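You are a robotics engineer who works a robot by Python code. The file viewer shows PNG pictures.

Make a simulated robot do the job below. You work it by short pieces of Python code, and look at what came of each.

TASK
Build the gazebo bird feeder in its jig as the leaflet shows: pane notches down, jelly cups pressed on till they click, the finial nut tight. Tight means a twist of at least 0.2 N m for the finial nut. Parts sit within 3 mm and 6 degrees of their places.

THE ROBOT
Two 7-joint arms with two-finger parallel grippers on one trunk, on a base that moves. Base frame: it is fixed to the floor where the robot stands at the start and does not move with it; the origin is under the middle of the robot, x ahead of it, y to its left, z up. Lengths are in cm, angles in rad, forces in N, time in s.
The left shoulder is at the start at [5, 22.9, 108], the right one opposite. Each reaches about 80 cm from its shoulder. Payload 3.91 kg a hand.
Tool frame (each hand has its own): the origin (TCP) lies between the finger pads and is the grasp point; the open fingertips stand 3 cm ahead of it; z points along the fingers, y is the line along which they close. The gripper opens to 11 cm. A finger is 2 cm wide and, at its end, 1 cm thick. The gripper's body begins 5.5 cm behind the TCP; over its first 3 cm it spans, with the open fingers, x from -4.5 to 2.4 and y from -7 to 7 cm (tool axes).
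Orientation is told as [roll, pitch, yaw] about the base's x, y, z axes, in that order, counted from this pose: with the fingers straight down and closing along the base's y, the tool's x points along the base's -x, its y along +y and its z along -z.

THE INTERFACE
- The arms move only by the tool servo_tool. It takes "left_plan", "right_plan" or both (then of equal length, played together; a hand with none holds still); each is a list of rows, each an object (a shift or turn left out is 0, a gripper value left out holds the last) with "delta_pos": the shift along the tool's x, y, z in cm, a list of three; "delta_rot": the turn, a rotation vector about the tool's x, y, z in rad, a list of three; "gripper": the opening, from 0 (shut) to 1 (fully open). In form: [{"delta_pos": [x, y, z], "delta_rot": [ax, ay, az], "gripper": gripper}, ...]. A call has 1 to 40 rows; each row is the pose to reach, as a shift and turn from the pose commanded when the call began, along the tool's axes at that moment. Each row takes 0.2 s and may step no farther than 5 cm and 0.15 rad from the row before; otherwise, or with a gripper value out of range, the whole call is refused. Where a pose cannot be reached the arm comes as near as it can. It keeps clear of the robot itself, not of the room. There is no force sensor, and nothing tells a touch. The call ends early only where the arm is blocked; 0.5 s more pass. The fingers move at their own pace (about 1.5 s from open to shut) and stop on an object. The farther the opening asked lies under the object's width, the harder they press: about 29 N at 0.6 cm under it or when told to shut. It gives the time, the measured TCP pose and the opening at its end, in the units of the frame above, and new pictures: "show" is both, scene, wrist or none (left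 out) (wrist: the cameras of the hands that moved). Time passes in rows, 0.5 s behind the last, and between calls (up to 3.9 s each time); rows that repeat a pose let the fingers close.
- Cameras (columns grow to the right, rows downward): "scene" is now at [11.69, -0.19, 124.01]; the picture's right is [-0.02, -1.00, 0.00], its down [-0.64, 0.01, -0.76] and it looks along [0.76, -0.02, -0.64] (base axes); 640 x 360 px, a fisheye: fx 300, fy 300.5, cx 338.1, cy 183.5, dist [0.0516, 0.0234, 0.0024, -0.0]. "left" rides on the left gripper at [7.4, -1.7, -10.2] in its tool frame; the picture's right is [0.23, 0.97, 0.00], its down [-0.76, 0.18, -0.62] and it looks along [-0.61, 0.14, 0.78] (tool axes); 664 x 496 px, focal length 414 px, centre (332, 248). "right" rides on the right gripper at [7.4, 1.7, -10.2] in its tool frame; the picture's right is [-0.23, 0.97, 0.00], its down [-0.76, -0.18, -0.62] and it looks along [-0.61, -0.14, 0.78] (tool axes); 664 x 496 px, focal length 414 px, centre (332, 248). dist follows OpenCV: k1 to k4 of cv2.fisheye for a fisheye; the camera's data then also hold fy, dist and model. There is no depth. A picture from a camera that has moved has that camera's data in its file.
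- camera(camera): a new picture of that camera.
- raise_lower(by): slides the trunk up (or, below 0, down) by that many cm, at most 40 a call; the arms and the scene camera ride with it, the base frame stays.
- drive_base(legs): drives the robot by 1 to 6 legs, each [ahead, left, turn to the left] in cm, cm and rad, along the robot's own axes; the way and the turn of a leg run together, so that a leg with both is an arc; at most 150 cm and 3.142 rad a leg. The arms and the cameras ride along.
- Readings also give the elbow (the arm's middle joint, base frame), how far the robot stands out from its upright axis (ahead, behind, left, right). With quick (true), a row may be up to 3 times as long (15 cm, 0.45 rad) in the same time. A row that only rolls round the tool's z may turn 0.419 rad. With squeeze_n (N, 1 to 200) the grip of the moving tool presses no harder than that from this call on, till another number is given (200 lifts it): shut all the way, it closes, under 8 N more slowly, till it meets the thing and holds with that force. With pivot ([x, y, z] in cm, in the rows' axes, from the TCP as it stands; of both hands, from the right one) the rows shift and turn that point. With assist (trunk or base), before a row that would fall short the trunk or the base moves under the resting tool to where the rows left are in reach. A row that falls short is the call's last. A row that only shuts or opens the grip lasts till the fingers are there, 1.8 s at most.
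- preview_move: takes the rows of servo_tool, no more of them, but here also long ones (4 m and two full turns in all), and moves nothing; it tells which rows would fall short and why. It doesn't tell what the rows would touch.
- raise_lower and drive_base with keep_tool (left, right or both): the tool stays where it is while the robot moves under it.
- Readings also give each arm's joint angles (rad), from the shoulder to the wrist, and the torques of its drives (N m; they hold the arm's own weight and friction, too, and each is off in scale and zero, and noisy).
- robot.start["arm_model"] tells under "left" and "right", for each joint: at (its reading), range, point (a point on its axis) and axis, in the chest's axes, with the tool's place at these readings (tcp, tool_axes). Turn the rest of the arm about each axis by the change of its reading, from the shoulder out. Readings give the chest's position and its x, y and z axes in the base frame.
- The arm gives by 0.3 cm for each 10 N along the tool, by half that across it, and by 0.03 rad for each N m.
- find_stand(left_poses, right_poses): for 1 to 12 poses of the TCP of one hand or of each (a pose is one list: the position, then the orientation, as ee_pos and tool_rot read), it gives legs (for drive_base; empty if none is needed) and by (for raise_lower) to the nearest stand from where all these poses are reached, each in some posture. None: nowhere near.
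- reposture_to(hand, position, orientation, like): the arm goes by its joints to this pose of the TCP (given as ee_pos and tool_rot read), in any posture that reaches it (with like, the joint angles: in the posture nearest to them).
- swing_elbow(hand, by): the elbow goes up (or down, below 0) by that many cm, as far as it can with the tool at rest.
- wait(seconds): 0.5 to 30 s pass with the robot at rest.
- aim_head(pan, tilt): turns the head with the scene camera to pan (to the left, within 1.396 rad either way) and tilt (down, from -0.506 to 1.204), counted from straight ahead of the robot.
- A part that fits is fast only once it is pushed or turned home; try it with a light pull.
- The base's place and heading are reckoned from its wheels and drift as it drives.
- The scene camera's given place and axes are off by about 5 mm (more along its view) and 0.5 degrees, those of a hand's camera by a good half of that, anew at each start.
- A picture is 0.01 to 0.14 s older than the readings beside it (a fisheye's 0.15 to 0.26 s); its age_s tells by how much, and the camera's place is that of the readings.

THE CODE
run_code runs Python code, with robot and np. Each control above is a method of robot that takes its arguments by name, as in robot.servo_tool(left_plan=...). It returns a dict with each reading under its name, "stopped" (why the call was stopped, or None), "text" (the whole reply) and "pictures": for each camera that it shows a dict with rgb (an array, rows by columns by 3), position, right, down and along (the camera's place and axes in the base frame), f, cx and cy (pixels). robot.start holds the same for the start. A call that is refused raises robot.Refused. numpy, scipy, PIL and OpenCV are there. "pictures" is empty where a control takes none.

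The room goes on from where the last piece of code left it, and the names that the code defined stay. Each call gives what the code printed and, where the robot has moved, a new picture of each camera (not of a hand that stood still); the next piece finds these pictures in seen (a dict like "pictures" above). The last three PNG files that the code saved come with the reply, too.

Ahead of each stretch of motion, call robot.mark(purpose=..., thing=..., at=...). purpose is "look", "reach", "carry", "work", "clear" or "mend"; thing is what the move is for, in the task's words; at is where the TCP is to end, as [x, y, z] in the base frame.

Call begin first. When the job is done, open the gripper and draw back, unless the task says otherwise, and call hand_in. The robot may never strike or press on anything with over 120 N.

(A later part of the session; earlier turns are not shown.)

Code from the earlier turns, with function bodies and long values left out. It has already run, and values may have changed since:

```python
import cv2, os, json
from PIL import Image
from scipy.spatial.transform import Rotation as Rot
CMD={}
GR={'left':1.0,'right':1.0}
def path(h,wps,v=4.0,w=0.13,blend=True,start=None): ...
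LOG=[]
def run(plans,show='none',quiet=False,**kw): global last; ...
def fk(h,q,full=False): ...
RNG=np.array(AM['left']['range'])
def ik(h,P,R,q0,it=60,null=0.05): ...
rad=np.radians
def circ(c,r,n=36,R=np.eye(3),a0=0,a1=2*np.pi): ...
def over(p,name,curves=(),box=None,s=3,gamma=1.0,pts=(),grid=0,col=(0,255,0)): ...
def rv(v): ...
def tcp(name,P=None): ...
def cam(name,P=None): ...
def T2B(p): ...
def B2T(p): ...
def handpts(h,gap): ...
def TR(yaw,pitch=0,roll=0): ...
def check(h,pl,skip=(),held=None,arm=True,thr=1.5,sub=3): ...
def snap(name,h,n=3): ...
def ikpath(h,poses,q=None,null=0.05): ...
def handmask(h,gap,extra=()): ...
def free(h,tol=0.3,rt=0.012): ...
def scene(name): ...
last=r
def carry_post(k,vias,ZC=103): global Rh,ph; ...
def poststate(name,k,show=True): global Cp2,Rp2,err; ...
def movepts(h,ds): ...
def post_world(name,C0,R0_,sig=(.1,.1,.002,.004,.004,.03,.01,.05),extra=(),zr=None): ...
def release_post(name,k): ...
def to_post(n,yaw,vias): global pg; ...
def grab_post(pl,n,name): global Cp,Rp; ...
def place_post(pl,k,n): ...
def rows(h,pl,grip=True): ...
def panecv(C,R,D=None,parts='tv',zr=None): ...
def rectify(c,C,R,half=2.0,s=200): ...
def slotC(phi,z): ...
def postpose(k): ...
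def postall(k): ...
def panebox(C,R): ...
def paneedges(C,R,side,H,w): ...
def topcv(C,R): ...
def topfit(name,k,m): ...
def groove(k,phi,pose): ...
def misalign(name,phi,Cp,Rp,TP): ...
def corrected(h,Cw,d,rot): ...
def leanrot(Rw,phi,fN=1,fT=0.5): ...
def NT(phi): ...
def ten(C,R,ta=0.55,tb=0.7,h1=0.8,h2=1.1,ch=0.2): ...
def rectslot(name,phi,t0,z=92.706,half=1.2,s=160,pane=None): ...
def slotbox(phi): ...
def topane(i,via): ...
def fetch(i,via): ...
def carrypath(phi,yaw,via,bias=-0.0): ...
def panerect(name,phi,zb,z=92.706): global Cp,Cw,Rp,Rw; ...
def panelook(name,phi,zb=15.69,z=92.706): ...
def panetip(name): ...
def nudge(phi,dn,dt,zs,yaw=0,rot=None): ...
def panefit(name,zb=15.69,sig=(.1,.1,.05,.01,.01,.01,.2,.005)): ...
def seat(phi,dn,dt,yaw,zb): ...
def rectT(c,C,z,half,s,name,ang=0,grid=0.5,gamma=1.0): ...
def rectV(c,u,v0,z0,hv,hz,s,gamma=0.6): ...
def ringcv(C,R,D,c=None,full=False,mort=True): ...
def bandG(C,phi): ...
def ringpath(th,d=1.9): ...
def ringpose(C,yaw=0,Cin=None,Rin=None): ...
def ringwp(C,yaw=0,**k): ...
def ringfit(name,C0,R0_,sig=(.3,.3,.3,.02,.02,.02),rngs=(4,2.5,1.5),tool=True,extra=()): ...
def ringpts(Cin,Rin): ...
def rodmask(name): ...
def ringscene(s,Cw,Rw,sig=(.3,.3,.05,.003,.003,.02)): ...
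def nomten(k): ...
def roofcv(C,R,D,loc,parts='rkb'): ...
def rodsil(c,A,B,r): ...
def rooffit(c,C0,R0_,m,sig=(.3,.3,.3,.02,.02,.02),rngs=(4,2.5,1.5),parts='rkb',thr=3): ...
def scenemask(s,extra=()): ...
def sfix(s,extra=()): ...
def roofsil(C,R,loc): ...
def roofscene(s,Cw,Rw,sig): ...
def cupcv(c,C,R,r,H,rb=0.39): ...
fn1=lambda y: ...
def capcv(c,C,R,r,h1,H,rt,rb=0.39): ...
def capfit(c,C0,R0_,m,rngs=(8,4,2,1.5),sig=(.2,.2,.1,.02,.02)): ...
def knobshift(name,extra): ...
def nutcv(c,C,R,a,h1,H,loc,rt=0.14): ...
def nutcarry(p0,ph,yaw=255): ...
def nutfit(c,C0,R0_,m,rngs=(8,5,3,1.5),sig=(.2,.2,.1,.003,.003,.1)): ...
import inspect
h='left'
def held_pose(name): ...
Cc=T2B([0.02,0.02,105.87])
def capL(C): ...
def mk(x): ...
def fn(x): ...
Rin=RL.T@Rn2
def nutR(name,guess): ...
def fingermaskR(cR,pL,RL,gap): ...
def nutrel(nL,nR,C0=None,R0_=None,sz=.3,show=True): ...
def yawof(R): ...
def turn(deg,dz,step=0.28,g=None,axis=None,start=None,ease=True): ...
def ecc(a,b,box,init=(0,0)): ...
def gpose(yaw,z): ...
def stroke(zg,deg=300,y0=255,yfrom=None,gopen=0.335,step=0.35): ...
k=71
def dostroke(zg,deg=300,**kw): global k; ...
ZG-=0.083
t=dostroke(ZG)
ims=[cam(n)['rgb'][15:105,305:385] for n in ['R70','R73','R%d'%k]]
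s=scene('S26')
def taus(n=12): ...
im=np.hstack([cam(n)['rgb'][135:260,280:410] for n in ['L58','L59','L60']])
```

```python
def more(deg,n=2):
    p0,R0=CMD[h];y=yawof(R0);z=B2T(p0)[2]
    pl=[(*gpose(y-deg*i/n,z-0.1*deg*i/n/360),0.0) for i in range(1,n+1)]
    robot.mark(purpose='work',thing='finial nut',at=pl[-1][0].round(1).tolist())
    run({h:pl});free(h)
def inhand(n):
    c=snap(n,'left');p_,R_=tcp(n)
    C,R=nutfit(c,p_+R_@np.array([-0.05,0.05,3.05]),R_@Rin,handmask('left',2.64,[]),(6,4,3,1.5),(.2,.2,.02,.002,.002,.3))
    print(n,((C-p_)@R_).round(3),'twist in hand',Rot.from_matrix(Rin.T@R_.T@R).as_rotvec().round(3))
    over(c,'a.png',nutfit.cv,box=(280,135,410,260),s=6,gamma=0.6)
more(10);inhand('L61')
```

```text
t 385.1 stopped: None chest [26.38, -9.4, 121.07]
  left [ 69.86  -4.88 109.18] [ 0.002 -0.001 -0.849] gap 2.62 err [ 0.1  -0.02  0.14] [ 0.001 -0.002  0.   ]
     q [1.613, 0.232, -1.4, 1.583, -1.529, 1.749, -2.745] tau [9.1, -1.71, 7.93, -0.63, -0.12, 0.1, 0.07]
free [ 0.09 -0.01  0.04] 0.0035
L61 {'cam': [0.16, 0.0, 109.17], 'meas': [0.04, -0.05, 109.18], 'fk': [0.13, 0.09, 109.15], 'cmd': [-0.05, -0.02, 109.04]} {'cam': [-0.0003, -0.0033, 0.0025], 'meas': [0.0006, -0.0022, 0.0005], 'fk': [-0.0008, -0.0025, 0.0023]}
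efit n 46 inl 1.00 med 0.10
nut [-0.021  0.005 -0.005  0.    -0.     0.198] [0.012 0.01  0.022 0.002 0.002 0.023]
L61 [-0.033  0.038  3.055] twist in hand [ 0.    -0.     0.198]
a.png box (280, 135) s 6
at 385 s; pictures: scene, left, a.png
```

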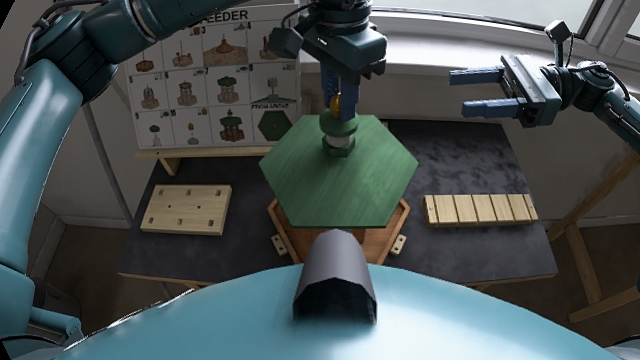

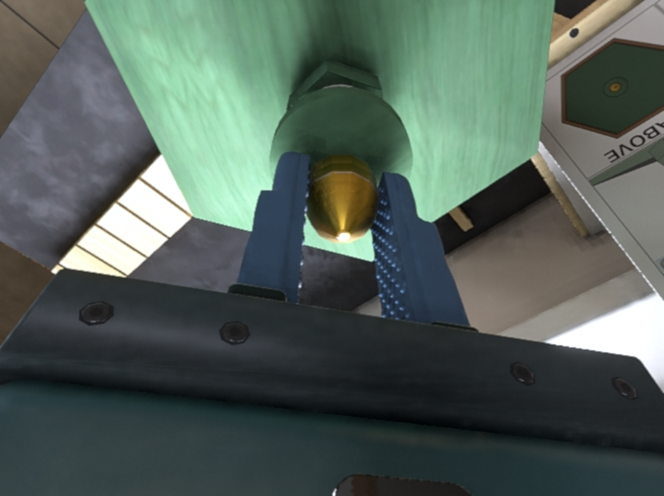

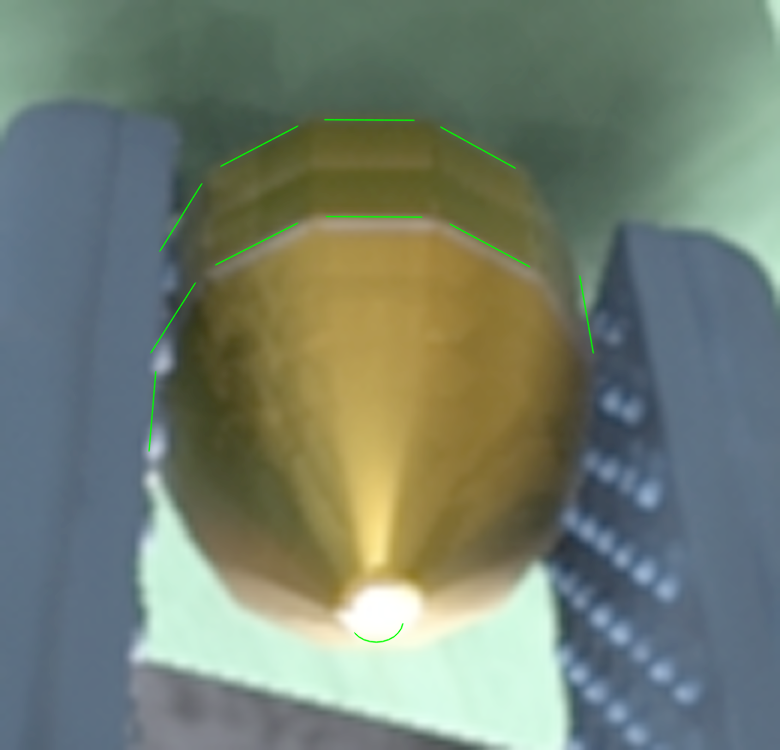

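```python
for i in range(3):
    r=robot.wait(seconds=0.5);last=r;LOG.append(r)
    print(r['time'],r['left_joint torques'],r['left_joint angles'],r['left_finger_gap'],r['left_tool_rot'])
print(robot.start['text'][:3000])
```

```text
385.6 [9.42, -1.32, 7.67, -0.49, -0.18, 0.05, 0.21] [1.613, 0.232, -1.4, 1.583, -1.529, 1.749, -2.745] 2.59 [0.002, -0.001, -0.849]
386.1 [9.23, -1.28, 7.72, -0.94, -0.05, 0.18, 0.18] [1.613, 0.232, -1.4, 1.583, -1.529, 1.749, -2.745] 2.59 [0.0, -0.001, -0.849]
386.6 [9.19, -1.15, 7.68, -0.66, -0.14, 0.15, 0.24] [1.613, 0.232, -1.4, 1.583, -1.529, 1.749, -2.745] 2.59 [0.0, -0.001, -0.849]
time: 0.0
left_ee_pos: [41.13, 6.6, 103.56]
left_tool_rot: [0.0, 0.001, 0.002]
left_finger_gap: 10.99
left_joint angles: [1.761, 0.435, -1.335, 1.745, -1.339, 1.847, -1.778]
left_joint torques: [8.75, -1.52, 7.4, -1.66, -0.15, 0.07, 0.3]
left_elbow: [33.32, 34.15, 114.1]
right_ee_pos: [37.2, -30.31, 103.41]
right_tool_rot: [-0.002, 0.0, -0.001]
right_finger_gap: 11.0
right_joint angles: [-0.295, 2.225, 0.476, 2.012, -0.96, 1.401, -2.499]
right_joint torques: [8.56, 4.56, 3.29, -3.31, 0.05, 0.07, -0.06]
right_elbow: [12.48, -46.7, 126.51]
trunk travel left (down, up): [-30.0, 20.3]
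robot x, y, heading: [0.13, -0.47, 0.004]
stands out: [45.6, 29.5, 40.4, 54.4]
chest position: [0.06, 0.1, 107.89]
chest axes: [[1.0, 0.0, 0.0], [0.0, 1.0, 0.0], [0.0, 0.0, 1.0]]
head pan, tilt: [-0.021, 0.702]
at 387 s; pictures: scene
```

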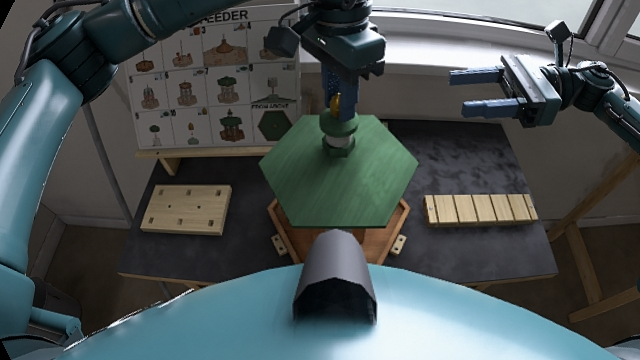

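```python
def jac(h,r):
    q=np.array(r[h+'_joint angles']);C=np.array(r['chest axes']).T;J=np.zeros((6,7));p0,R0=fk(h,q)[:2]
    for i in range(7):
        q2=q.copy();q2[i]+=1e-5;p,R=fk(h,q2)[:2];J[:3,i]=C@(p-p0)/1e-5/100;J[3:,i]=C@Rot.from_matrix(R@R0.T).as_rotvec()/1e-5
    return J
tau0=np.mean([r['left_joint torques'] for r in LOG[-3:]],0);z0=last['left_ee_pos'][2];r0=last
snap('L62','left');snap('R75','right')
p0,R0=CMD[h];PN=(p0.copy(),R0.copy())
pl=[(p0+[0,0,-d],R0,0.0) for d in (0.2,0.4,0.55)]
robot.mark(purpose='work',thing='finial nut',at=pl[-1][0].round(1).tolist())
run({h:pl});free(h)
J=jac(h,last);dt=np.array(last['left_joint torques'])-tau0
print('dtau',dt.round(2),'Jz',J[2].round(3))
print('F',np.linalg.lstsq(J[:3].T,dt,rcond=None)[0].round(1),'wrench',np.linalg.lstsq(J.T,dt,rcond=None)[0].round(2),'dz',last['left_ee_pos'][2]-z0)
snap('L63','left');snap('R76','right')
print('nut in hand px',ecc('L62','L63',(318,160,368,240)),'finger in side view',ecc('R75','R76',(296,40,325,85)),'nut side',ecc('R75','R76',(342,30,356,70)),'cap',ecc('R75','R76',(305,100,392,140)))
over(cam('R76'),'b.png',[],box=(280,0,420,140),s=6,gamma=0.6)
```

```text
L62 {'cam': [0.16, 0.0, 109.17], 'meas': [0.04, -0.05, 109.18], 'fk': [0.13, 0.09, 109.15], 'cmd': [-0.05, -0.02, 109.04]} {'cam': [-0.0004, -0.0032, 0.001], 'meas': [-0.0008, -0.0007, 0.0005], 'fk': [-0.0008, -0.0025, 0.0023]}
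R75 {'cam': [-0.02, -19.04, 110.64], 'meas': [-0.05, -18.96, 110.68], 'fk': [0.0, -18.88, 110.69], 'cmd': [0.0, -19.0, 110.6]} {'cam': [0.0016, -0.0001, 0.0023], 'meas': [0.0018, -0.0008, -0.0006], 'fk': [0.0024, -0.0016, 0.0011]}
t 387.3 stopped: None chest [26.34, -9.39, 121.09]
  left [ 69.85  -4.88 109.18] [ 0.005 -0.005 -0.851] gap 2.59 err [ 0.09 -0.02  0.69] [-0.    -0.007 -0.002]
     q [1.611, 0.234, -1.4, 1.587, -1.532, 1.745, -2.747] tau [5.46, -1.89, 3.55, 0.13, 0.16, -0.09, 0.25]
NOT FREE [ 0.06 -0.01  0.57] 0.0068
dtau [-3.82 -0.64 -4.14  0.83  0.28 -0.22  0.04] Jz [ 0.388  0.009  0.316 -0.009 -0.001 -0.001 -0.   ]
F [ -1.8  -0.3 -10.8] wrench [ -2.57  -0.41 -11.38   0.24  -0.51   0.06] dz 0.0
L63 {'cam': [0.02, 0.02, 109.21], 'meas': [0.03, -0.05, 109.18], 'fk': [0.08, 0.09, 109.11], 'cmd': [-0.05, -0.02, 108.49]} {'cam': [-0.0032, -0.0058, -0.0003], 'meas': [-0.0005, -0.0071, -0.0015], 'fk': [-0.0036, -0.0058, -0.001]}
R76 {'cam': [-0.04, -19.03, 110.65], 'meas': [-0.08, -18.94, 110.69], 'fk': [-0.07, -18.85, 110.59], 'cmd': [0.0, -19.0, 110.6]} {'cam': [0.0015, -0.0007, 0.0023], 'meas': [0.0029, -0.0012, 0.0025], 'fk': [0.0016, -0.0003, 0.002]}
nut in hand px (array([0.04, 0.16]), 0.999) finger in side view (array([0.29, 0.19]), 0.999) nut side (array([0.36, 0.08]), 0.995) cap (array([0.27, 0.07]), 0.999)
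b.png box (280, 0) s 6
at 387 s; pictures: scene, b.png
```

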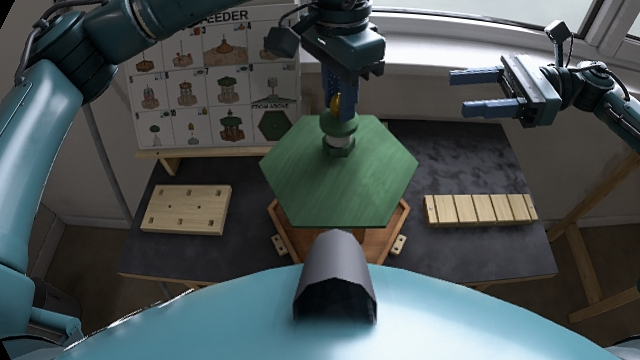

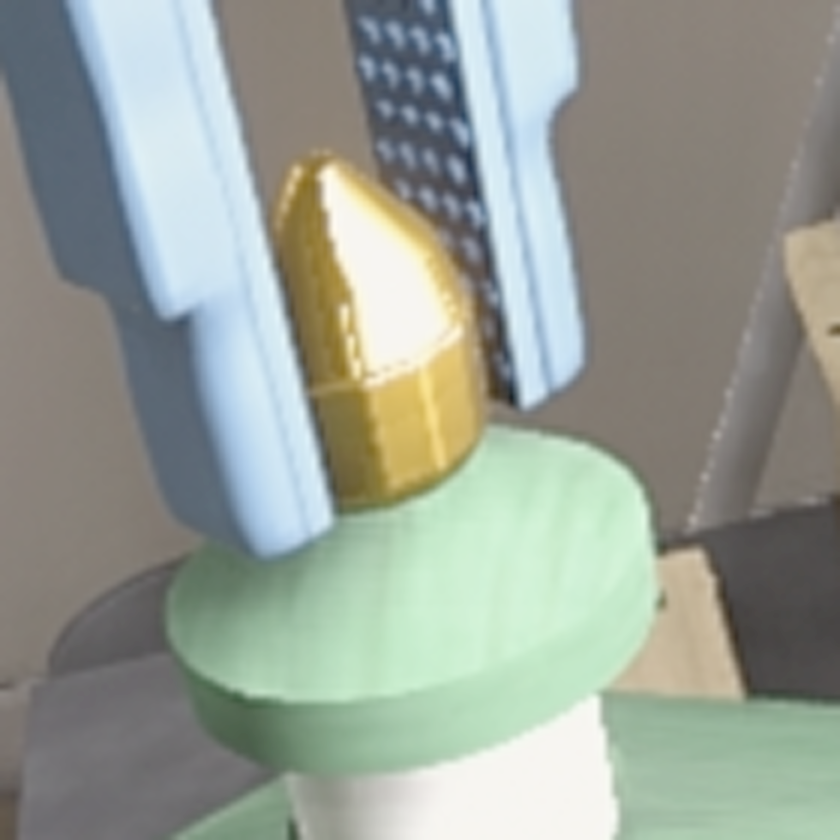

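```python
ims=[cam(n)['rgb'][15:105,305:385] for n in ['R73','R74','R75']]
im=cv2.resize(np.hstack(ims),None,fx=7,fy=7,interpolation=cv2.INTER_CUBIC);im=(255*(np.clip(im,0,255)/255.)**0.8).astype(np.uint8)
Image.fromarray(im).save('a.png')
im=np.hstack([cam(n)['rgb'][135:260,280:410] for n in ['L60','L61','L62']])
Image.fromarray((255*(np.clip(cv2.resize(im,None,fx=4,fy=4,interpolation=cv2.INTER_CUBIC),0,255)/255.)**0.6).astype(np.uint8)).save('b.png')
```

```text
at 387 s; pictures: a.png, b.png
```

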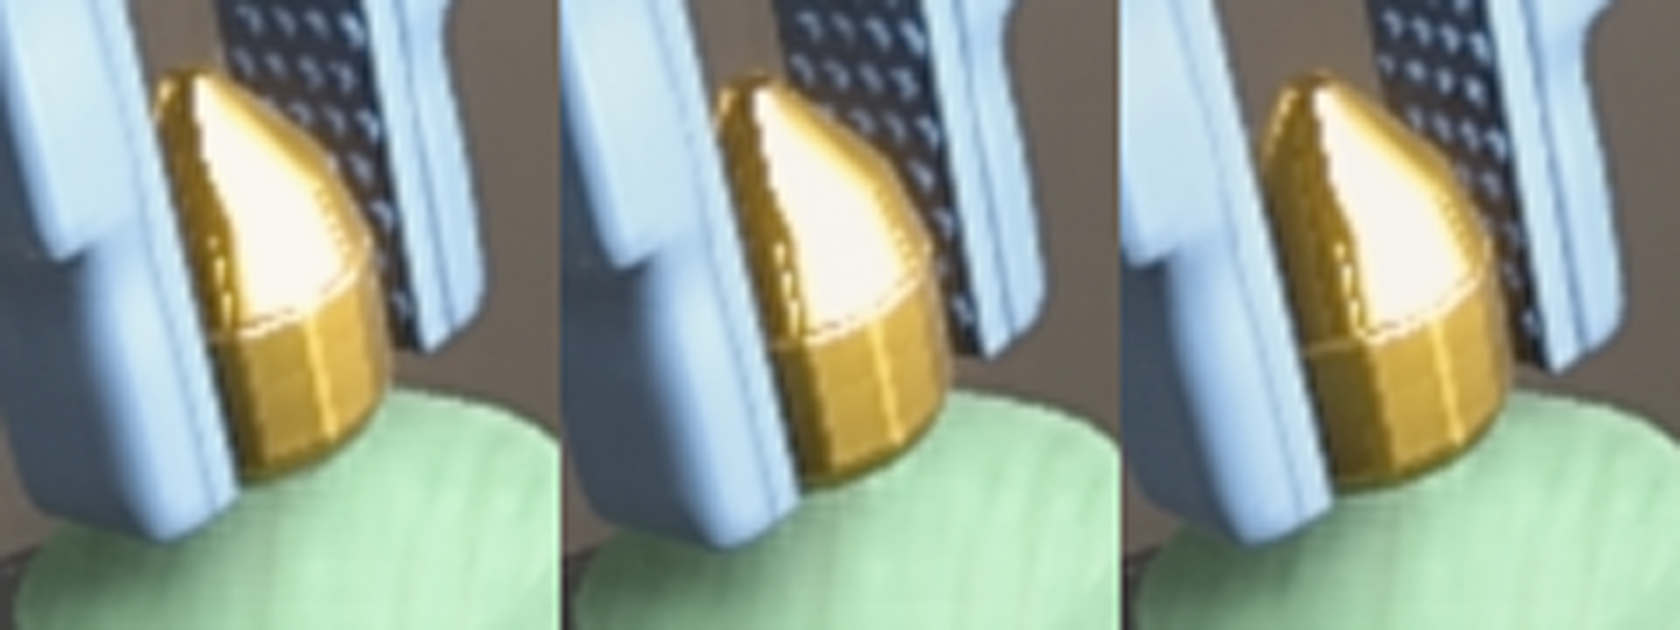

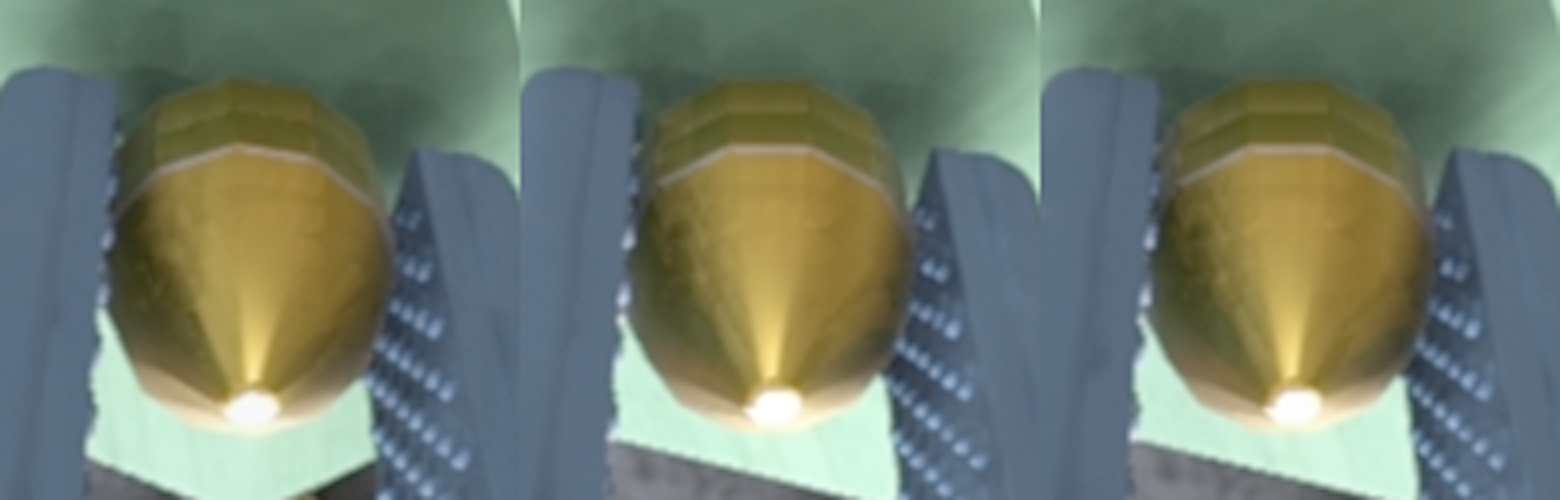

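```python
p0,R0=PN
pl=[(p0+[0,0,-d],R0,0.0) for d in (0.8,1.0)]
robot.mark(purpose='work',thing='finial nut',at=pl[-1][0].round(1).tolist())
run({h:pl});free(h)
J=jac(h,last);dt=np.array(last['left_joint torques'])-tau0
print('dtau',dt.round(2),'Jz',J[2].round(3))
print('F',np.linalg.lstsq(J[:3].T,dt,rcond=None)[0].round(1),'wrench',np.linalg.lstsq(J.T,dt,rcond=None)[0].round(2),'dz',last['left_ee_pos'][2]-z0)
snap('L64','left');snap('R77','right')
print('nut in hand px',ecc('L62','L64',(318,160,368,240)),'finger in side view',ecc('R75','R77',(296,40,325,85)),'nut side',ecc('R75','R77',(342,30,356,70)),'cap',ecc('R75','R77',(305,100,392,140)))
over(cam('R77'),'b.png',[],box=(280,0,420,140),s=6,gamma=0.6)
```

```text
t 388.2 stopped: None chest [26.28, -9.58, 121.09]
  left [ 69.82  -4.79 108.97] [ 0.003 -0.009 -0.851] gap 2.61 err [0.06 0.07 0.93] [-0.005 -0.008 -0.002]
     q [1.607, 0.236, -1.403, 1.59, -1.539, 1.74, -2.745] tau [4.42, -2.28, 2.21, -0.08, 0.25, -0.12, 0.24]
NOT FREE [ 0.05 -0.04  0.8 ] 0.0104
dtau [-4.86 -1.03 -5.48  0.62  0.37 -0.25  0.03] Jz [ 0.389  0.009  0.316 -0.008 -0.001 -0.001 -0.   ]
F [ -1.3  -1.  -14.3] wrench [ -1.    -2.05 -14.26   0.68  -0.24   0.05] dz -0.21000000000000796
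L64 {'cam': [0.05, 0.05, 109.08], 'meas': [0.01, 0.04, 108.97], 'fk': [0.07, -0.06, 108.88], 'cmd': [-0.05, -0.02, 108.04]} {'cam': [-0.003, -0.009, 0.0003], 'meas': [-0.0048, -0.0082, -0.0015], 'fk': [-0.0036, -0.0097, 0.0013]}
R77 {'cam': [-0.07, -19.01, 110.64], 'meas': [-0.13, -18.94, 110.69], 'fk': [-0.15, -19.03, 110.6], 'cmd': [0.0, -19.0, 110.6]} {'cam': [0.0014, -0.0007, 0.0024], 'meas': [0.0029, -0.0012, 0.0025], 'fk': [0.0015, -0.0006, 0.002]}
nut in hand px (array([0.31, 4.53]), 0.994) finger in side view (array([1.41, 3.87]), 0.999) nut side (array([ 0.79, -0.1 ]), 0.98) cap (array([ 0.7 , -0.04]), 0.997)
b.png box (280, 0) s 6
at 388 s; pictures: scene, b.png
```

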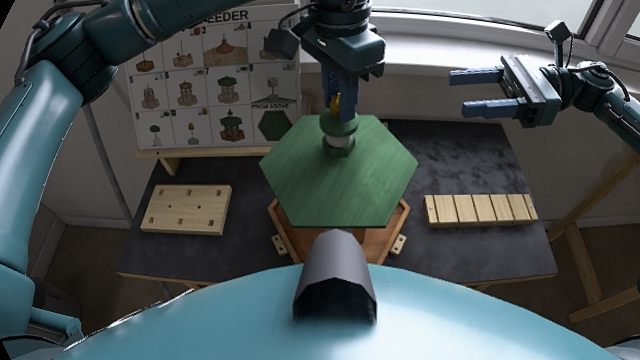

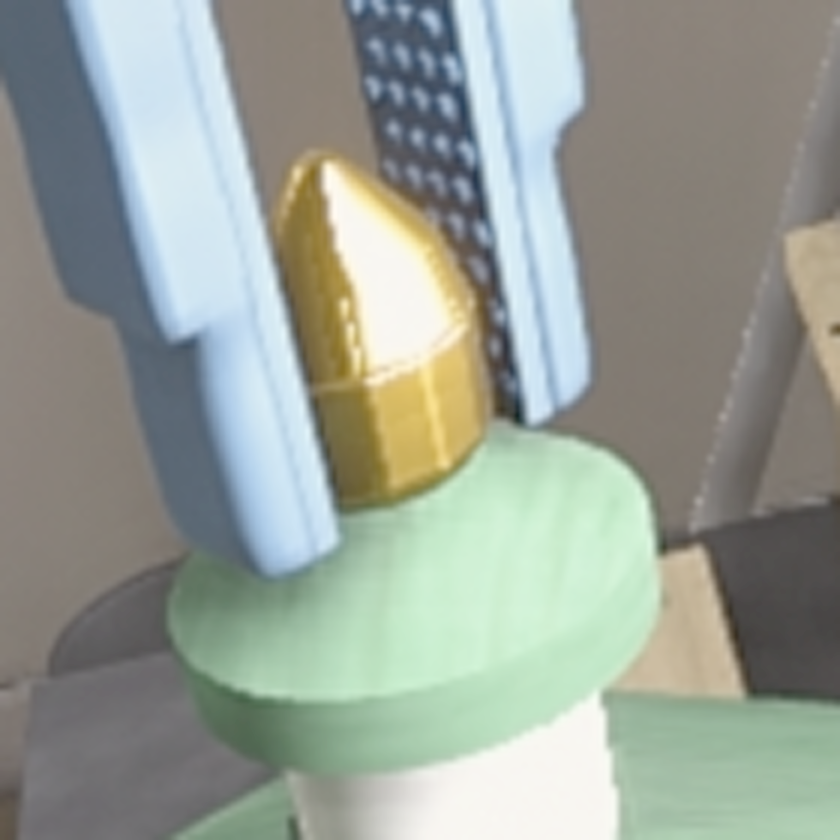

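```python
def rpose(yaw,zc=107.2,depth=1.6,cen=(0.0,0.0),pitch=80):
    R=TR(yaw,pitch);return T2B([cen[0],cen[1],zc])-R@[0,0,depth],R
def regripL(y0,zg,gopen=0.335):
    p0,R0=CMD['left'];ya=yawof(R0);o=[(p0+[0,0,0.75],R0,0.0),(p0+[0,0,0.75],R0,gopen)]
    n=int(np.ceil(rad(y0-ya)/0.3))
    for i in range(1,n+1):
        f=i/n;o.append((*gpose(ya+(y0-ya)*f,108.79+(zg-108.79)*min(1,2*f)),gopen))
    o.append(o[-1]);o.append((o[-1][0],o[-1][1],0.0));return o
YL=5
plL=regripL(YL,108.95)
pR,RR_=rpose(YL-90)
plR=path('right',[dict(p=rpose(YL-90,107.4,8.0)[0],R=RR_,v=3.0,g=0.5),dict(p=pR,R=RR_,v=1.5,g=0.45)])
print(len(plL),len(plR),B2T(pR))
n=max(len(plL),len(plR));a=plL+[plL[-1]]*(n-len(plL));b=plR+[plR[-1]]*(n-len(plR))
b.append((b[-1][0],b[-1][1],0.24));a.append(a[-1])
for i in range(1,9):
    a.append((*gpose(YL-5*i,108.95),0.0));b.append((*rpose(YL-90-5*i),0.24))
r=robot.preview_move(left_plan=rows('left',a),right_plan=rows('right',b));print(r['text'])
check('right',b,thr=2.5)
```

```text
8 10 [  0.137  -1.57  107.478]
every row is in reach
right 19 rows; near: [(('fing', 'capset2'), (0.12, 11)), (('fing', 'rod'), (1.02, 11)), (('fing', 'capset'), (1.27, 9)), (('fing', 'cupset'), (2.27, 11))] joint margin 0.25 [ 1.75  0.78 -2.17  2.26 -0.61 -0.58 -1.01]
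at 388 s; pictures: scene
```

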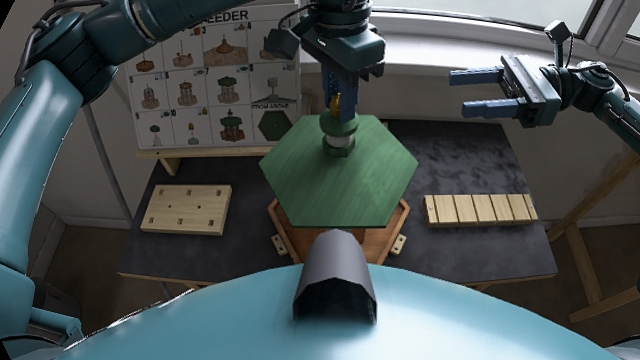

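```python
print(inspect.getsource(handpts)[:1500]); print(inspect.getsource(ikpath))
def qtrace(hh,pl,null=0.02):
    q=np.array(last[hh+'_joint angles']);C=np.array(last['chest axes']).T;ch=np.array(last['chest position']);o=[]
    for p,R,g in pl:
        q,e=ik(hh,C.T@(p-ch),C.T@R,q,it=15,null=null);pts=fk(hh,q,True)[2]@C.T+ch;o.append((q.copy(),e,B2T(pts[3]),B2T(pts[5])))
    return o
for Y in (5,30):
    pR,RR_=rpose(Y-90)
    b=path('right',[dict(p=rpose(Y-90,107.4,8.0)[0],R=RR_,v=3.0,g=0.5),dict(p=pR,R=RR_,v=1.5,g=0.45)]);n=len(b)
    for i in range(1,9): b.append((*rpose(Y-90-5*i),0.24))
    print(Y)
    for i,(q,e,el,wr) in enumerate(qtrace('right',b)):
        if i>=n-1 and (i-n)%2: print(i,q.round(2),round(e,2),el.round(0),wr.round(0))
print(RNG.T)
```

```text
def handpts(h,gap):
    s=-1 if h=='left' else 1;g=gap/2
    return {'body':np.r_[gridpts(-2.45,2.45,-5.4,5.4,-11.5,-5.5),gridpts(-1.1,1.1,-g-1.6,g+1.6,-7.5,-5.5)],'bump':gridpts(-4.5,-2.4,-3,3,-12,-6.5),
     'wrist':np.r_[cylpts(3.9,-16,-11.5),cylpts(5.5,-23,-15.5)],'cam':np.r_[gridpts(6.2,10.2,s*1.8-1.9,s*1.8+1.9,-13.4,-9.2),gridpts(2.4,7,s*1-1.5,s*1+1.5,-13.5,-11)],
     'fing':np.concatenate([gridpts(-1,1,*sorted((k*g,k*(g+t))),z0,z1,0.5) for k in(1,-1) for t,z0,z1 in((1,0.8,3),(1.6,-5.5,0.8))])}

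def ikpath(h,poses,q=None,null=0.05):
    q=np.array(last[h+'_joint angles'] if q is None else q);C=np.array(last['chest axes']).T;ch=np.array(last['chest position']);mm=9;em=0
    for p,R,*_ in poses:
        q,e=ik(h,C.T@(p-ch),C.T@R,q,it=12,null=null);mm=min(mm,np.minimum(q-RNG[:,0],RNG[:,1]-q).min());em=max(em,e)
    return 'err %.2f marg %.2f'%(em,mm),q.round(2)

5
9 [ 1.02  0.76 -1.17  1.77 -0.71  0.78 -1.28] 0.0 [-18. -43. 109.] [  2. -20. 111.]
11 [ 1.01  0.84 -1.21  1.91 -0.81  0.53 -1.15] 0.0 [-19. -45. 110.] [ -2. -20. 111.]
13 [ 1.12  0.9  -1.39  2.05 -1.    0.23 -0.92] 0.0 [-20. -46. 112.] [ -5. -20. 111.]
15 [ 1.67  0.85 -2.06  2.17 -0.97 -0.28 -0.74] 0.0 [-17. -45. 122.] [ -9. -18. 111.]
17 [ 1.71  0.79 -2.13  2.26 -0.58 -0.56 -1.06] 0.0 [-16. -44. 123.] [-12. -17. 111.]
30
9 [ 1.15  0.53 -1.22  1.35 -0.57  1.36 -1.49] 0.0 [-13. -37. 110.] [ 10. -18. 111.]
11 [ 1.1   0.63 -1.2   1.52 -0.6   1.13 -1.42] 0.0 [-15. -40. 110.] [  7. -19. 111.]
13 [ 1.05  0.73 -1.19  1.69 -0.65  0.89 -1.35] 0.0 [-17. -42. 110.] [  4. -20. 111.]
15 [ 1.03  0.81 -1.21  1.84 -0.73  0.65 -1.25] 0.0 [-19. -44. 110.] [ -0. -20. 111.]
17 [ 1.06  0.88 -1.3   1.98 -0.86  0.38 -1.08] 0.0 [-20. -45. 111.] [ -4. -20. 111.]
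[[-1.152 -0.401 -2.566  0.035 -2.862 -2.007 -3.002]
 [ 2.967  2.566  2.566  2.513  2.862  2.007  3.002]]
at 388 s; pictures: none, as the robot has not moved
```

```python
from scipy.spatial import cKDTree
YL=25
plL=regripL(YL,108.95)
pR,RR_=rpose(YL-90)
plR=path('right',[dict(p=rpose(YL-90,107.4,8.5)[0],R=RR_,v=2.2,w=0.1,g=0.48),dict(p=pR,R=RR_,v=1.4,g=0.42)])
def hh(a,b):
    out=[]
    for i,(A,B) in enumerate(zip(a,b)):
        HA=handpts('left',max(11*A[2],2.62));HB=handpts('right',max(11*B[2],2.62));best={}
        for ka,X in HA.items():
            t=cKDTree(X@A[1].T+A[0])
            for kb,Y_ in HB.items():
                best[(ka,kb)]=round(float(t.query(Y_@B[1].T+B[0])[0].min()),2)
        print(i,round(yawof(A[1])),round(A[2],2),sorted(best.items(),key=lambda x:x[1])[:3])
n=max(len(plL),len(plR));a=plL+[plL[-1]]*(n-len(plL));b=plR+[plR[-1]]*(n-len(plR))
hh(a+[a[-1]],b+[(pR,RR_,0.0)])
check('right',b,thr=2.5)
print(robot.preview_move(left_plan=rows('left',a),right_plan=rows('right',b))['text'])
```

```text
0 -55 0.0 [(('body', 'fing'), 10.44), (('bump', 'fing'), 10.76), (('fing', 'fing'), 12.52)]
1 -55 0.34 [(('body', 'fing'), 8.96), (('bump', 'fing'), 9.2), (('fing', 'fing'), 10.44)]
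2 -39 0.34 [(('body', 'fing'), 7.03), (('bump', 'fing'), 7.6), (('fing', 'fing'), 8.2)]
3 -23 0.34 [(('body', 'fing'), 6.0), (('fing', 'fing'), 6.26), (('bump', 'fing'), 6.69)]
4 -7 0.34 [(('fing', 'fing'), 4.59), (('body', 'fing'), 5.38), (('bump', 'fing'), 6.3)]
5 9 0.34 [(('fing', 'fing'), 2.78), (('body', 'fing'), 5.09), (('bump', 'fing'), 6.25)]
6 25 0.34 [(('fing', 'fing'), 1.75), (('body', 'fing'), 5.03), (('bump', 'fing'), 6.43)]
7 25 0.34 [(('fing', 'fing'), 1.48), (('body', 'fing'), 5.07), (('body', 'body'), 6.3)]
8 25 0.0 [(('fing', 'fing'), 1.41), (('body', 'fing'), 5.11), (('body', 'body'), 5.29)]
9 25 0.0 [(('fing', 'fing'), 1.35), (('body', 'body'), 4.46), (('body', 'fing'), 5.14)]
10 25 0.0 [(('fing', 'fing'), 1.28), (('body', 'body'), 3.91), (('body', 'cam'), 4.1)]
11 25 0.0 [(('fing', 'fing'), 1.28), (('body', 'cam'), 3.45), (('fing', 'body'), 3.65)]
12 25 0.0 [(('fing', 'fing'), 0.28), (('body', 'cam'), 3.45), (('fing', 'body'), 3.65)]
right 12 rows; near: [(('fing', 'capset2'), (0.6, 11)), (('fing', 'capset'), (1.27, 11)), (('fing', 'rod'), (2.01, 11)), (('fing', 'cupset'), (2.35, 11))] joint margin 0.60 [ 1.11  0.58 -1.19  1.44 -0.6   1.25 -1.45]
every row is in reach
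at 388 s; pictures: scene
```

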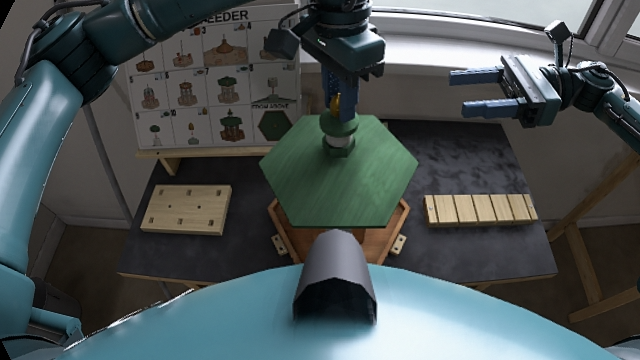

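```python
robot.mark(purpose='work',thing='finial nut',at=plL[1][0].round(1).tolist())
run({'left':plL[:2]})
robot.mark(purpose='reach',thing='finial nut',at=pR.round(1).tolist())
run({'left':plL[2:],'right':plR});free('left');free('right')
cL=snap('L65','left');cR=snap('R78','right');s=scene('S27')
over(s,'c.png',[],box=(295,55,415,160),s=8,gamma=0.55)
```

```text
t 389.9 stopped: None chest [26.4, -9.58, 121.08]
  left [ 69.8   -4.82 108.92] [ 0.003  0.002 -0.85 ] gap 3.67 err [0.04 0.04 0.13] [ 0.003 -0.001 -0.001]
     q [1.609, 0.229, -1.405, 1.583, -1.532, 1.749, -2.745] tau [9.45, -1.53, 7.67, -0.84, -0.16, 0.08, 0.29]
t 392.9 stopped: None chest [26.38, -9.41, 121.27]
  left [ 69.89  -4.74 108.96] [ 0.003 -0.004  0.552] gap 2.62 err [0.09 0.12 0.01] [ 0.005 -0.002  0.005]
     q [1.623, 0.232, -1.422, 1.583, -1.522, 1.733, -1.346] tau [9.17, -1.8, 7.95, -0.62, -0.14, -0.38, 0.19]
  right [ 70.49  -6.16 107.6 ] [-0.012  1.394 -1.035] gap 4.58 err [-0.14  0.02  0.12] [-0.003  0.001  0.001]
     q [1.096, 0.576, -1.173, 1.442, -0.614, 1.251, -1.44] tau [15.21, 0.33, 4.26, 0.78, 1.34, -0.03, -0.06]
free [ 0.08  0.05 -0.03] 0.0071
free [-0.13  0.1   0.05] 0.0035
L65 {'cam': [0.11, 0.02, 109.12], 'meas': [0.09, 0.08, 108.96], 'fk': [0.14, 0.05, 109.05], 'cmd': [-0.02, -0.03, 108.95]} {'cam': [0.0043, -0.0025, 0.0043], 'meas': [0.0046, -0.0018, 0.0052], 'fk': [0.0035, -0.0038, 0.0049]}
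R78 {'cam': [0.62, -1.43, 107.49], 'meas': [0.52, -1.39, 107.6], 'fk': [0.57, -1.24, 107.46], 'cmd': [0.67, -1.43, 107.48]} {'cam': [-0.0028, 0.0012, -0.0005], 'meas': [-0.003, 0.0006, 0.0008], 'fk': [-0.002, 0.0016, 0.0024]}
c.png box (295, 55) s 8
at 393 s; pictures: scene, right, left, c.png
```

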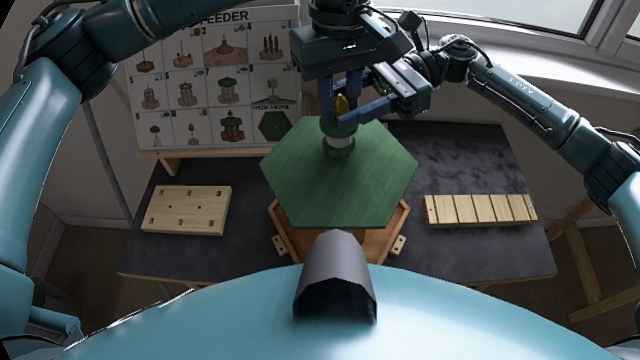

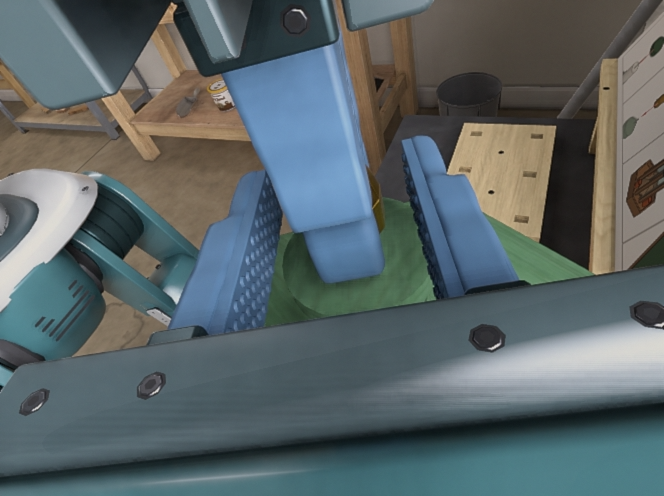

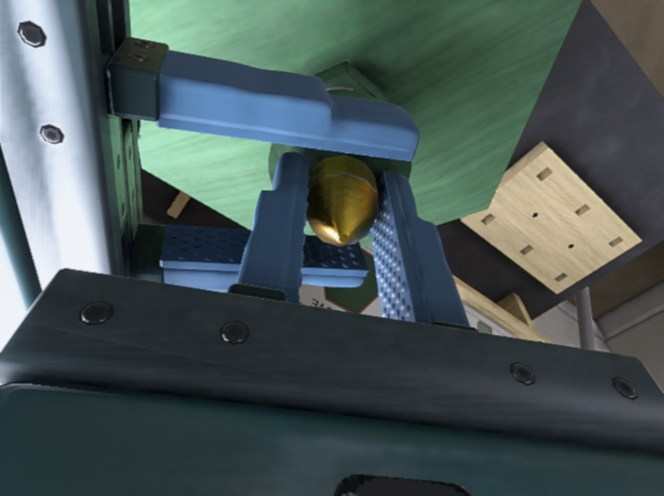

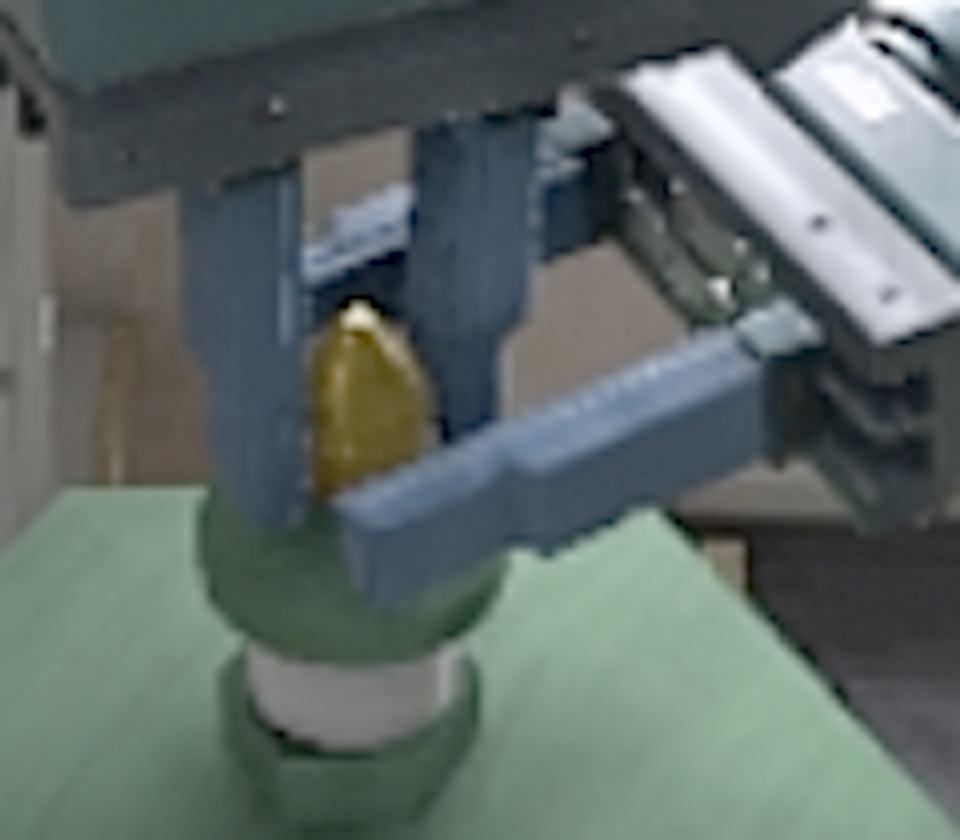

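```python
pL,RL=tcp('L65');pRt,RRt=tcp('R78')
C,R=nutfit(cL,pL+RL@np.array([-0.05,0.05,2.85]),RL@Rin@rv([0,0,0.198-rad(80)+rad(90)]),handmask('left',2.62,[]),(6,4,3,1.5),(.2,.2,.03,.002,.002,.3))
print('nut in left',((C-pL)@RL).round(3),'twist',Rot.from_matrix(Rin.T@RL.T@R).as_rotvec().round(3),'nut in right',((C-pRt)@RRt).round(2))
NUT65=(C,R);cvn=list(nutfit.cv)
def fingcv(p,R,gap):
    g=gap/2;o=[]
    for k in(1,-1):
        for xx in(-1,1):
            o+=[np.array([[xx,k*g,2.9],[xx,k*g,0.9]])@R.T+p,np.array([[xx,k*(g+1),2.9],[xx,k*(g+1),0.9]])@R.T+p,np.array([[xx*1.1,k*(g+1.7),0.6],[xx*1.1,k*(g+1.7),-5]])@R.T+p,np.array([[xx*1.1,k*g,0.6],[xx*1.1,k*g,-5]])@R.T+p]
    return o
over(cL,'a.png',cvn+fingcv(pRt,RRt,4.58),box=(150,40,450,310),s=3.4,gamma=0.7)
over(cR,'b.png',fingcv(pL,RL,2.62)+[circ(Cc-[0,0,1.2],2.9,48)]+list(nutcv(cR,C,R,1.317,1.2,3.29,(cR['position']-C)@R)),box=(200,50,480,340),s=3.4,gamma=0.7)
```

```text
efit n 54 inl 0.96 med 0.11
nut [-0.057 -0.069  0.001 -0.023 -0.001 -0.008] [0.012 0.013 0.029 0.006 0.002 0.021]
nut in left [0.035 0.021 2.848] twist [-0.022 -0.005  0.364] nut in right [-1.04  0.16  1.7 ]
a.png box (150, 40) s 3.4
b.png box (200, 50) s 3.4
at 393 s; pictures: a.png, b.png
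```

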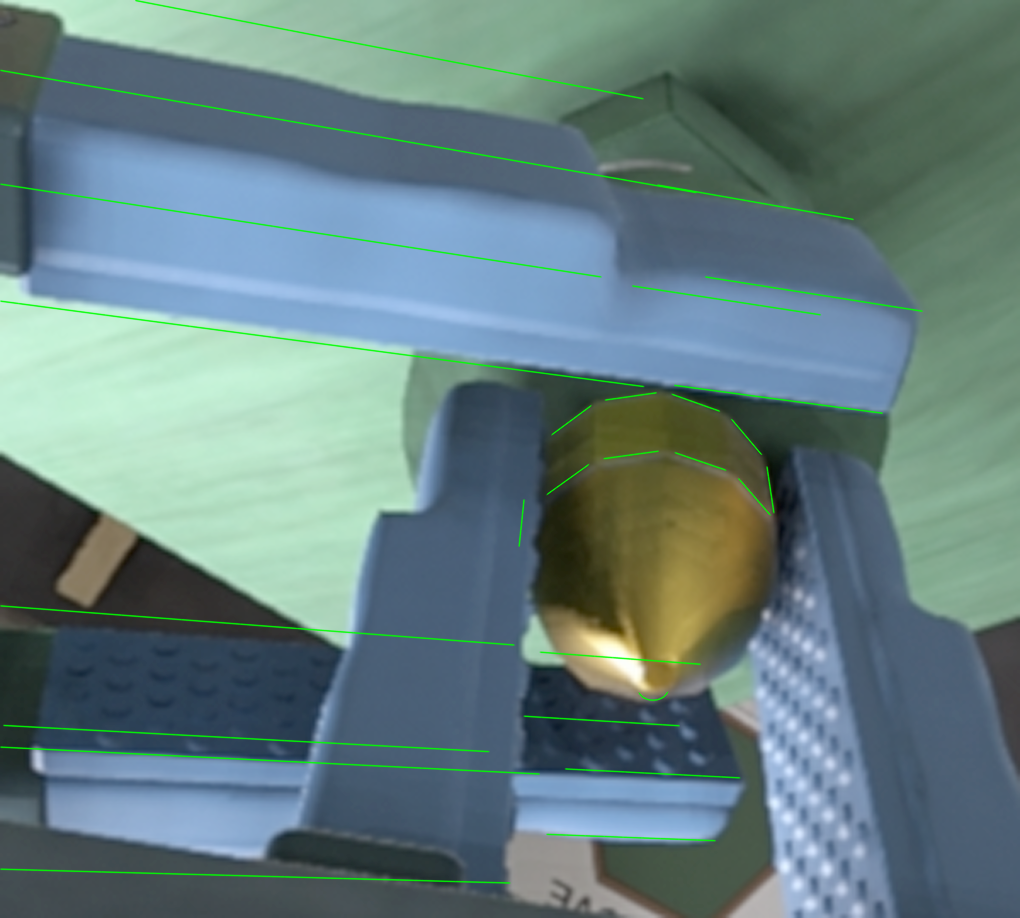

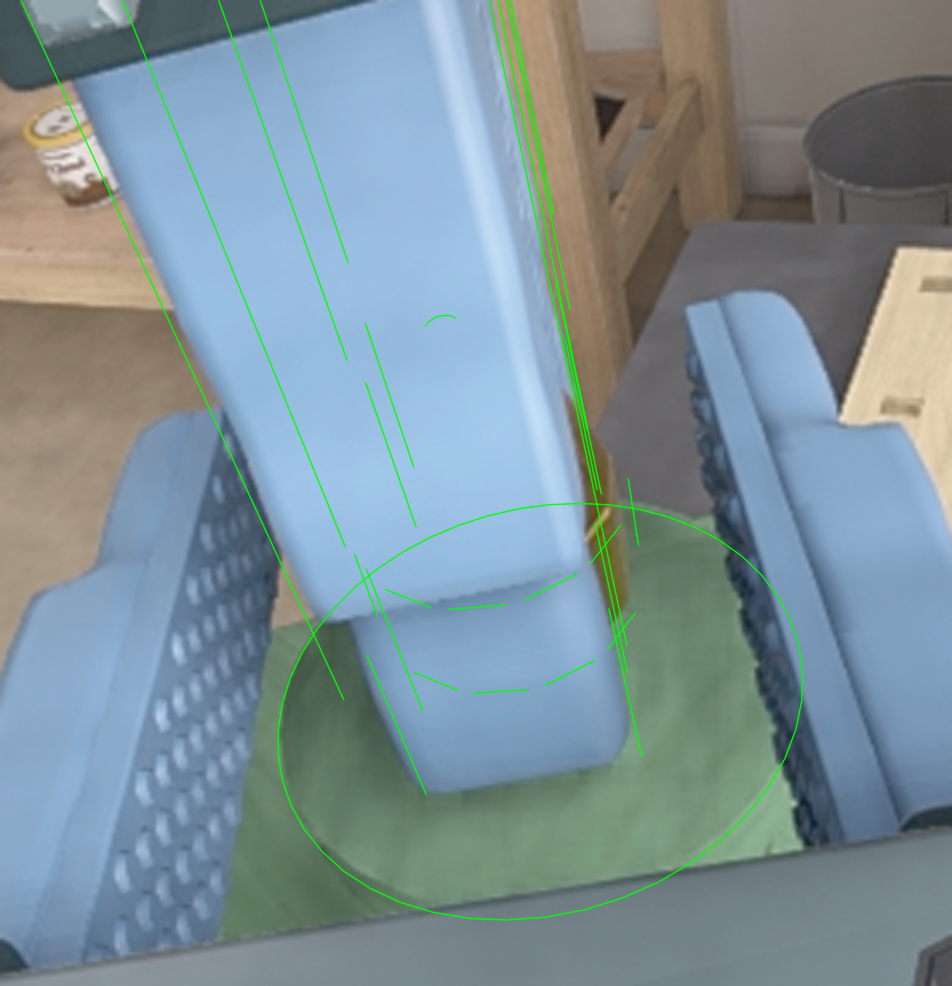

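```python
p0,R0=CMD['right'];DY=0.07
def rp(yaw):
    p,R=rpose(yaw);return p+R@[0,DY,0],R
robot.mark(purpose='reach',thing='finial nut',at=rp(YL-90)[0].round(1).tolist())
run({'right':[(*rp(YL-90),GR['right']),(*rp(YL-90),0.0)]},squeeze_n=18)
print(last['right_finger_gap'],last['left_joint torques'],last['right_joint torques']);free('left');free('right')
rb=last
cL=snap('L66','left');cR=snap('R79','right')
```

```text
t 394.4 stopped: None chest [26.39, -9.4, 121.27]
  right [ 70.71  -5.97 107.5 ] [-0.009  1.395 -1.034] gap 2.62 err [0.02 0.17 0.02] [-0.002  0.001 -0.001]
     q [1.098, 0.574, -1.173, 1.44, -0.614, 1.25, -1.44] tau [14.96, 1.36, 4.29, 0.62, 1.34, 0.23, -0.01]
2.62 [9.15, -1.41, 7.68, -0.91, -0.2, -0.24, 0.21] [14.96, 1.36, 4.29, 0.62, 1.34, 0.23, -0.01]
free [ 0.06  0.02 -0.03] 0.0058
free [-0.04  0.2   0.04] 0.0019
L66 {'cam': [0.11, 0.02, 109.12], 'meas': [0.09, 0.08, 108.96], 'fk': [0.11, -0.02, 109.04], 'cmd': [-0.02, -0.03, 108.95]} {'cam': [0.0043, -0.0024, 0.0036], 'meas': [0.006, -0.0022, 0.0032], 'fk': [0.0034, -0.0037, 0.0029]}
R79 {'cam': [0.65, -1.28, 107.58], 'meas': [0.76, -1.23, 107.5], 'fk': [0.65, -1.17, 107.53], 'cmd': [0.73, -1.4, 107.48]} {'cam': [-0.0031, 0.0019, 0.0002], 'meas': [-0.0019, 0.0007, -0.0011], 'fk': [-0.0014, 0.0003, 0.0013]}
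at 394 s; pictures: scene, right
```

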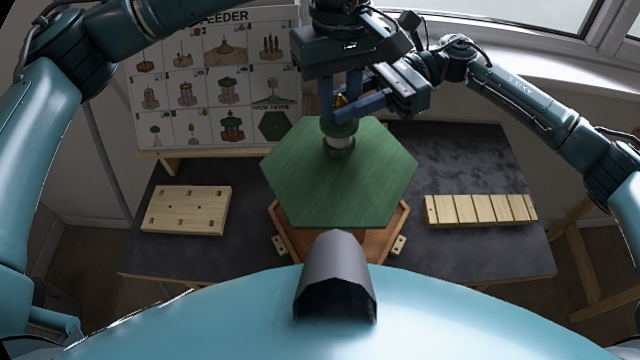

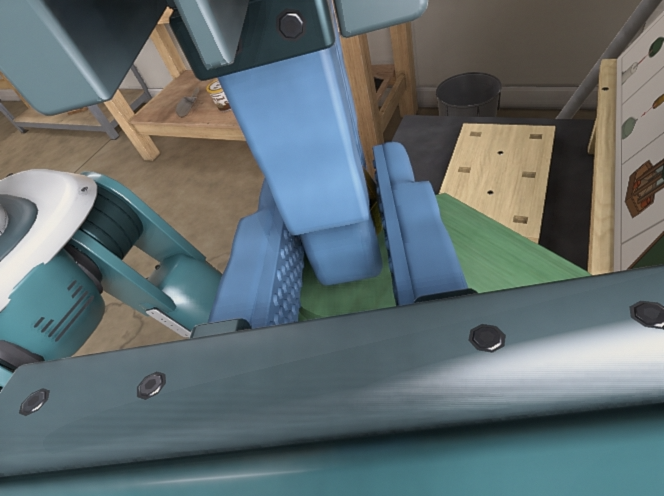

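```python
def both(y0,y1,n):
    ys=np.linspace(y0,y1,n+1)[1:]
    a=[(*gpose(y,108.95),0.0) for y in ys];b=[(*rp(y-90),0.0) for y in ys]
    robot.mark(purpose='work',thing='finial nut',at=a[-1][0].round(1).tolist())
    run({'left':a,'right':b});free('left');free('right')
both(YL,YL-15,5)
cL=snap('L67','left');cR=snap('R80','right')
im=np.hstack([cam(n)['rgb'][120:270,270:420] for n in ['L66','L67']])
Image.fromarray((255*(np.clip(cv2.resize(im,None,fx=5,fy=5,interpolation=cv2.INTER_CUBIC),0,255)/255.)**0.55).astype(np.uint8)).save('b.png')
```

```text
t 395.9 stopped: None chest [26.42, -9.38, 121.3]
  left [ 69.93  -4.73 108.96] [0.001 0.001 0.29 ] gap 2.62 err [0.14 0.14 0.01] [0.001 0.001 0.005]
     q [1.618, 0.23, -1.417, 1.581, -1.522, 1.737, -1.606] tau [9.37, -1.27, 7.91, -0.6, -0.2, -0.26, 0.01]
  right [ 70.32  -6.16 107.53] [ 0.006  1.397 -1.276] gap 2.63 err [-0.01  0.17  0.05] [ 0.001 -0.001  0.004]
     q [1.038, 0.723, -1.175, 1.684, -0.66, 0.902, -1.347] tau [14.33, 1.95, 4.65, 1.33, 1.33, 0.28, 0.02]
free [ 0.09  0.05 -0.04] 0.0068
free [0.03 0.13 0.02] 0.0025
L67 {'cam': [0.19, -0.01, 109.03], 'meas': [0.13, 0.09, 108.96], 'fk': [0.12, 0.02, 109.02], 'cmd': [-0.02, -0.03, 108.95]} {'cam': [0.0017, 0.0014, 0.0082], 'meas': [0.0007, 0.0012, 0.005], 'fk': [0.0015, 0.0015, 0.0065]}
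R80 {'cam': [0.42, -1.59, 107.59], 'meas': [0.36, -1.37, 107.53], 'fk': [0.41, -1.45, 107.46], 'cmd': [0.34, -1.54, 107.48]} {'cam': [0.003, 0.0004, 0.0026], 'meas': [0.001, -0.0008, 0.0039], 'fk': [0.0015, 0.0014, 0.0015]}
at 396 s; pictures: scene, right, left, b.png
```

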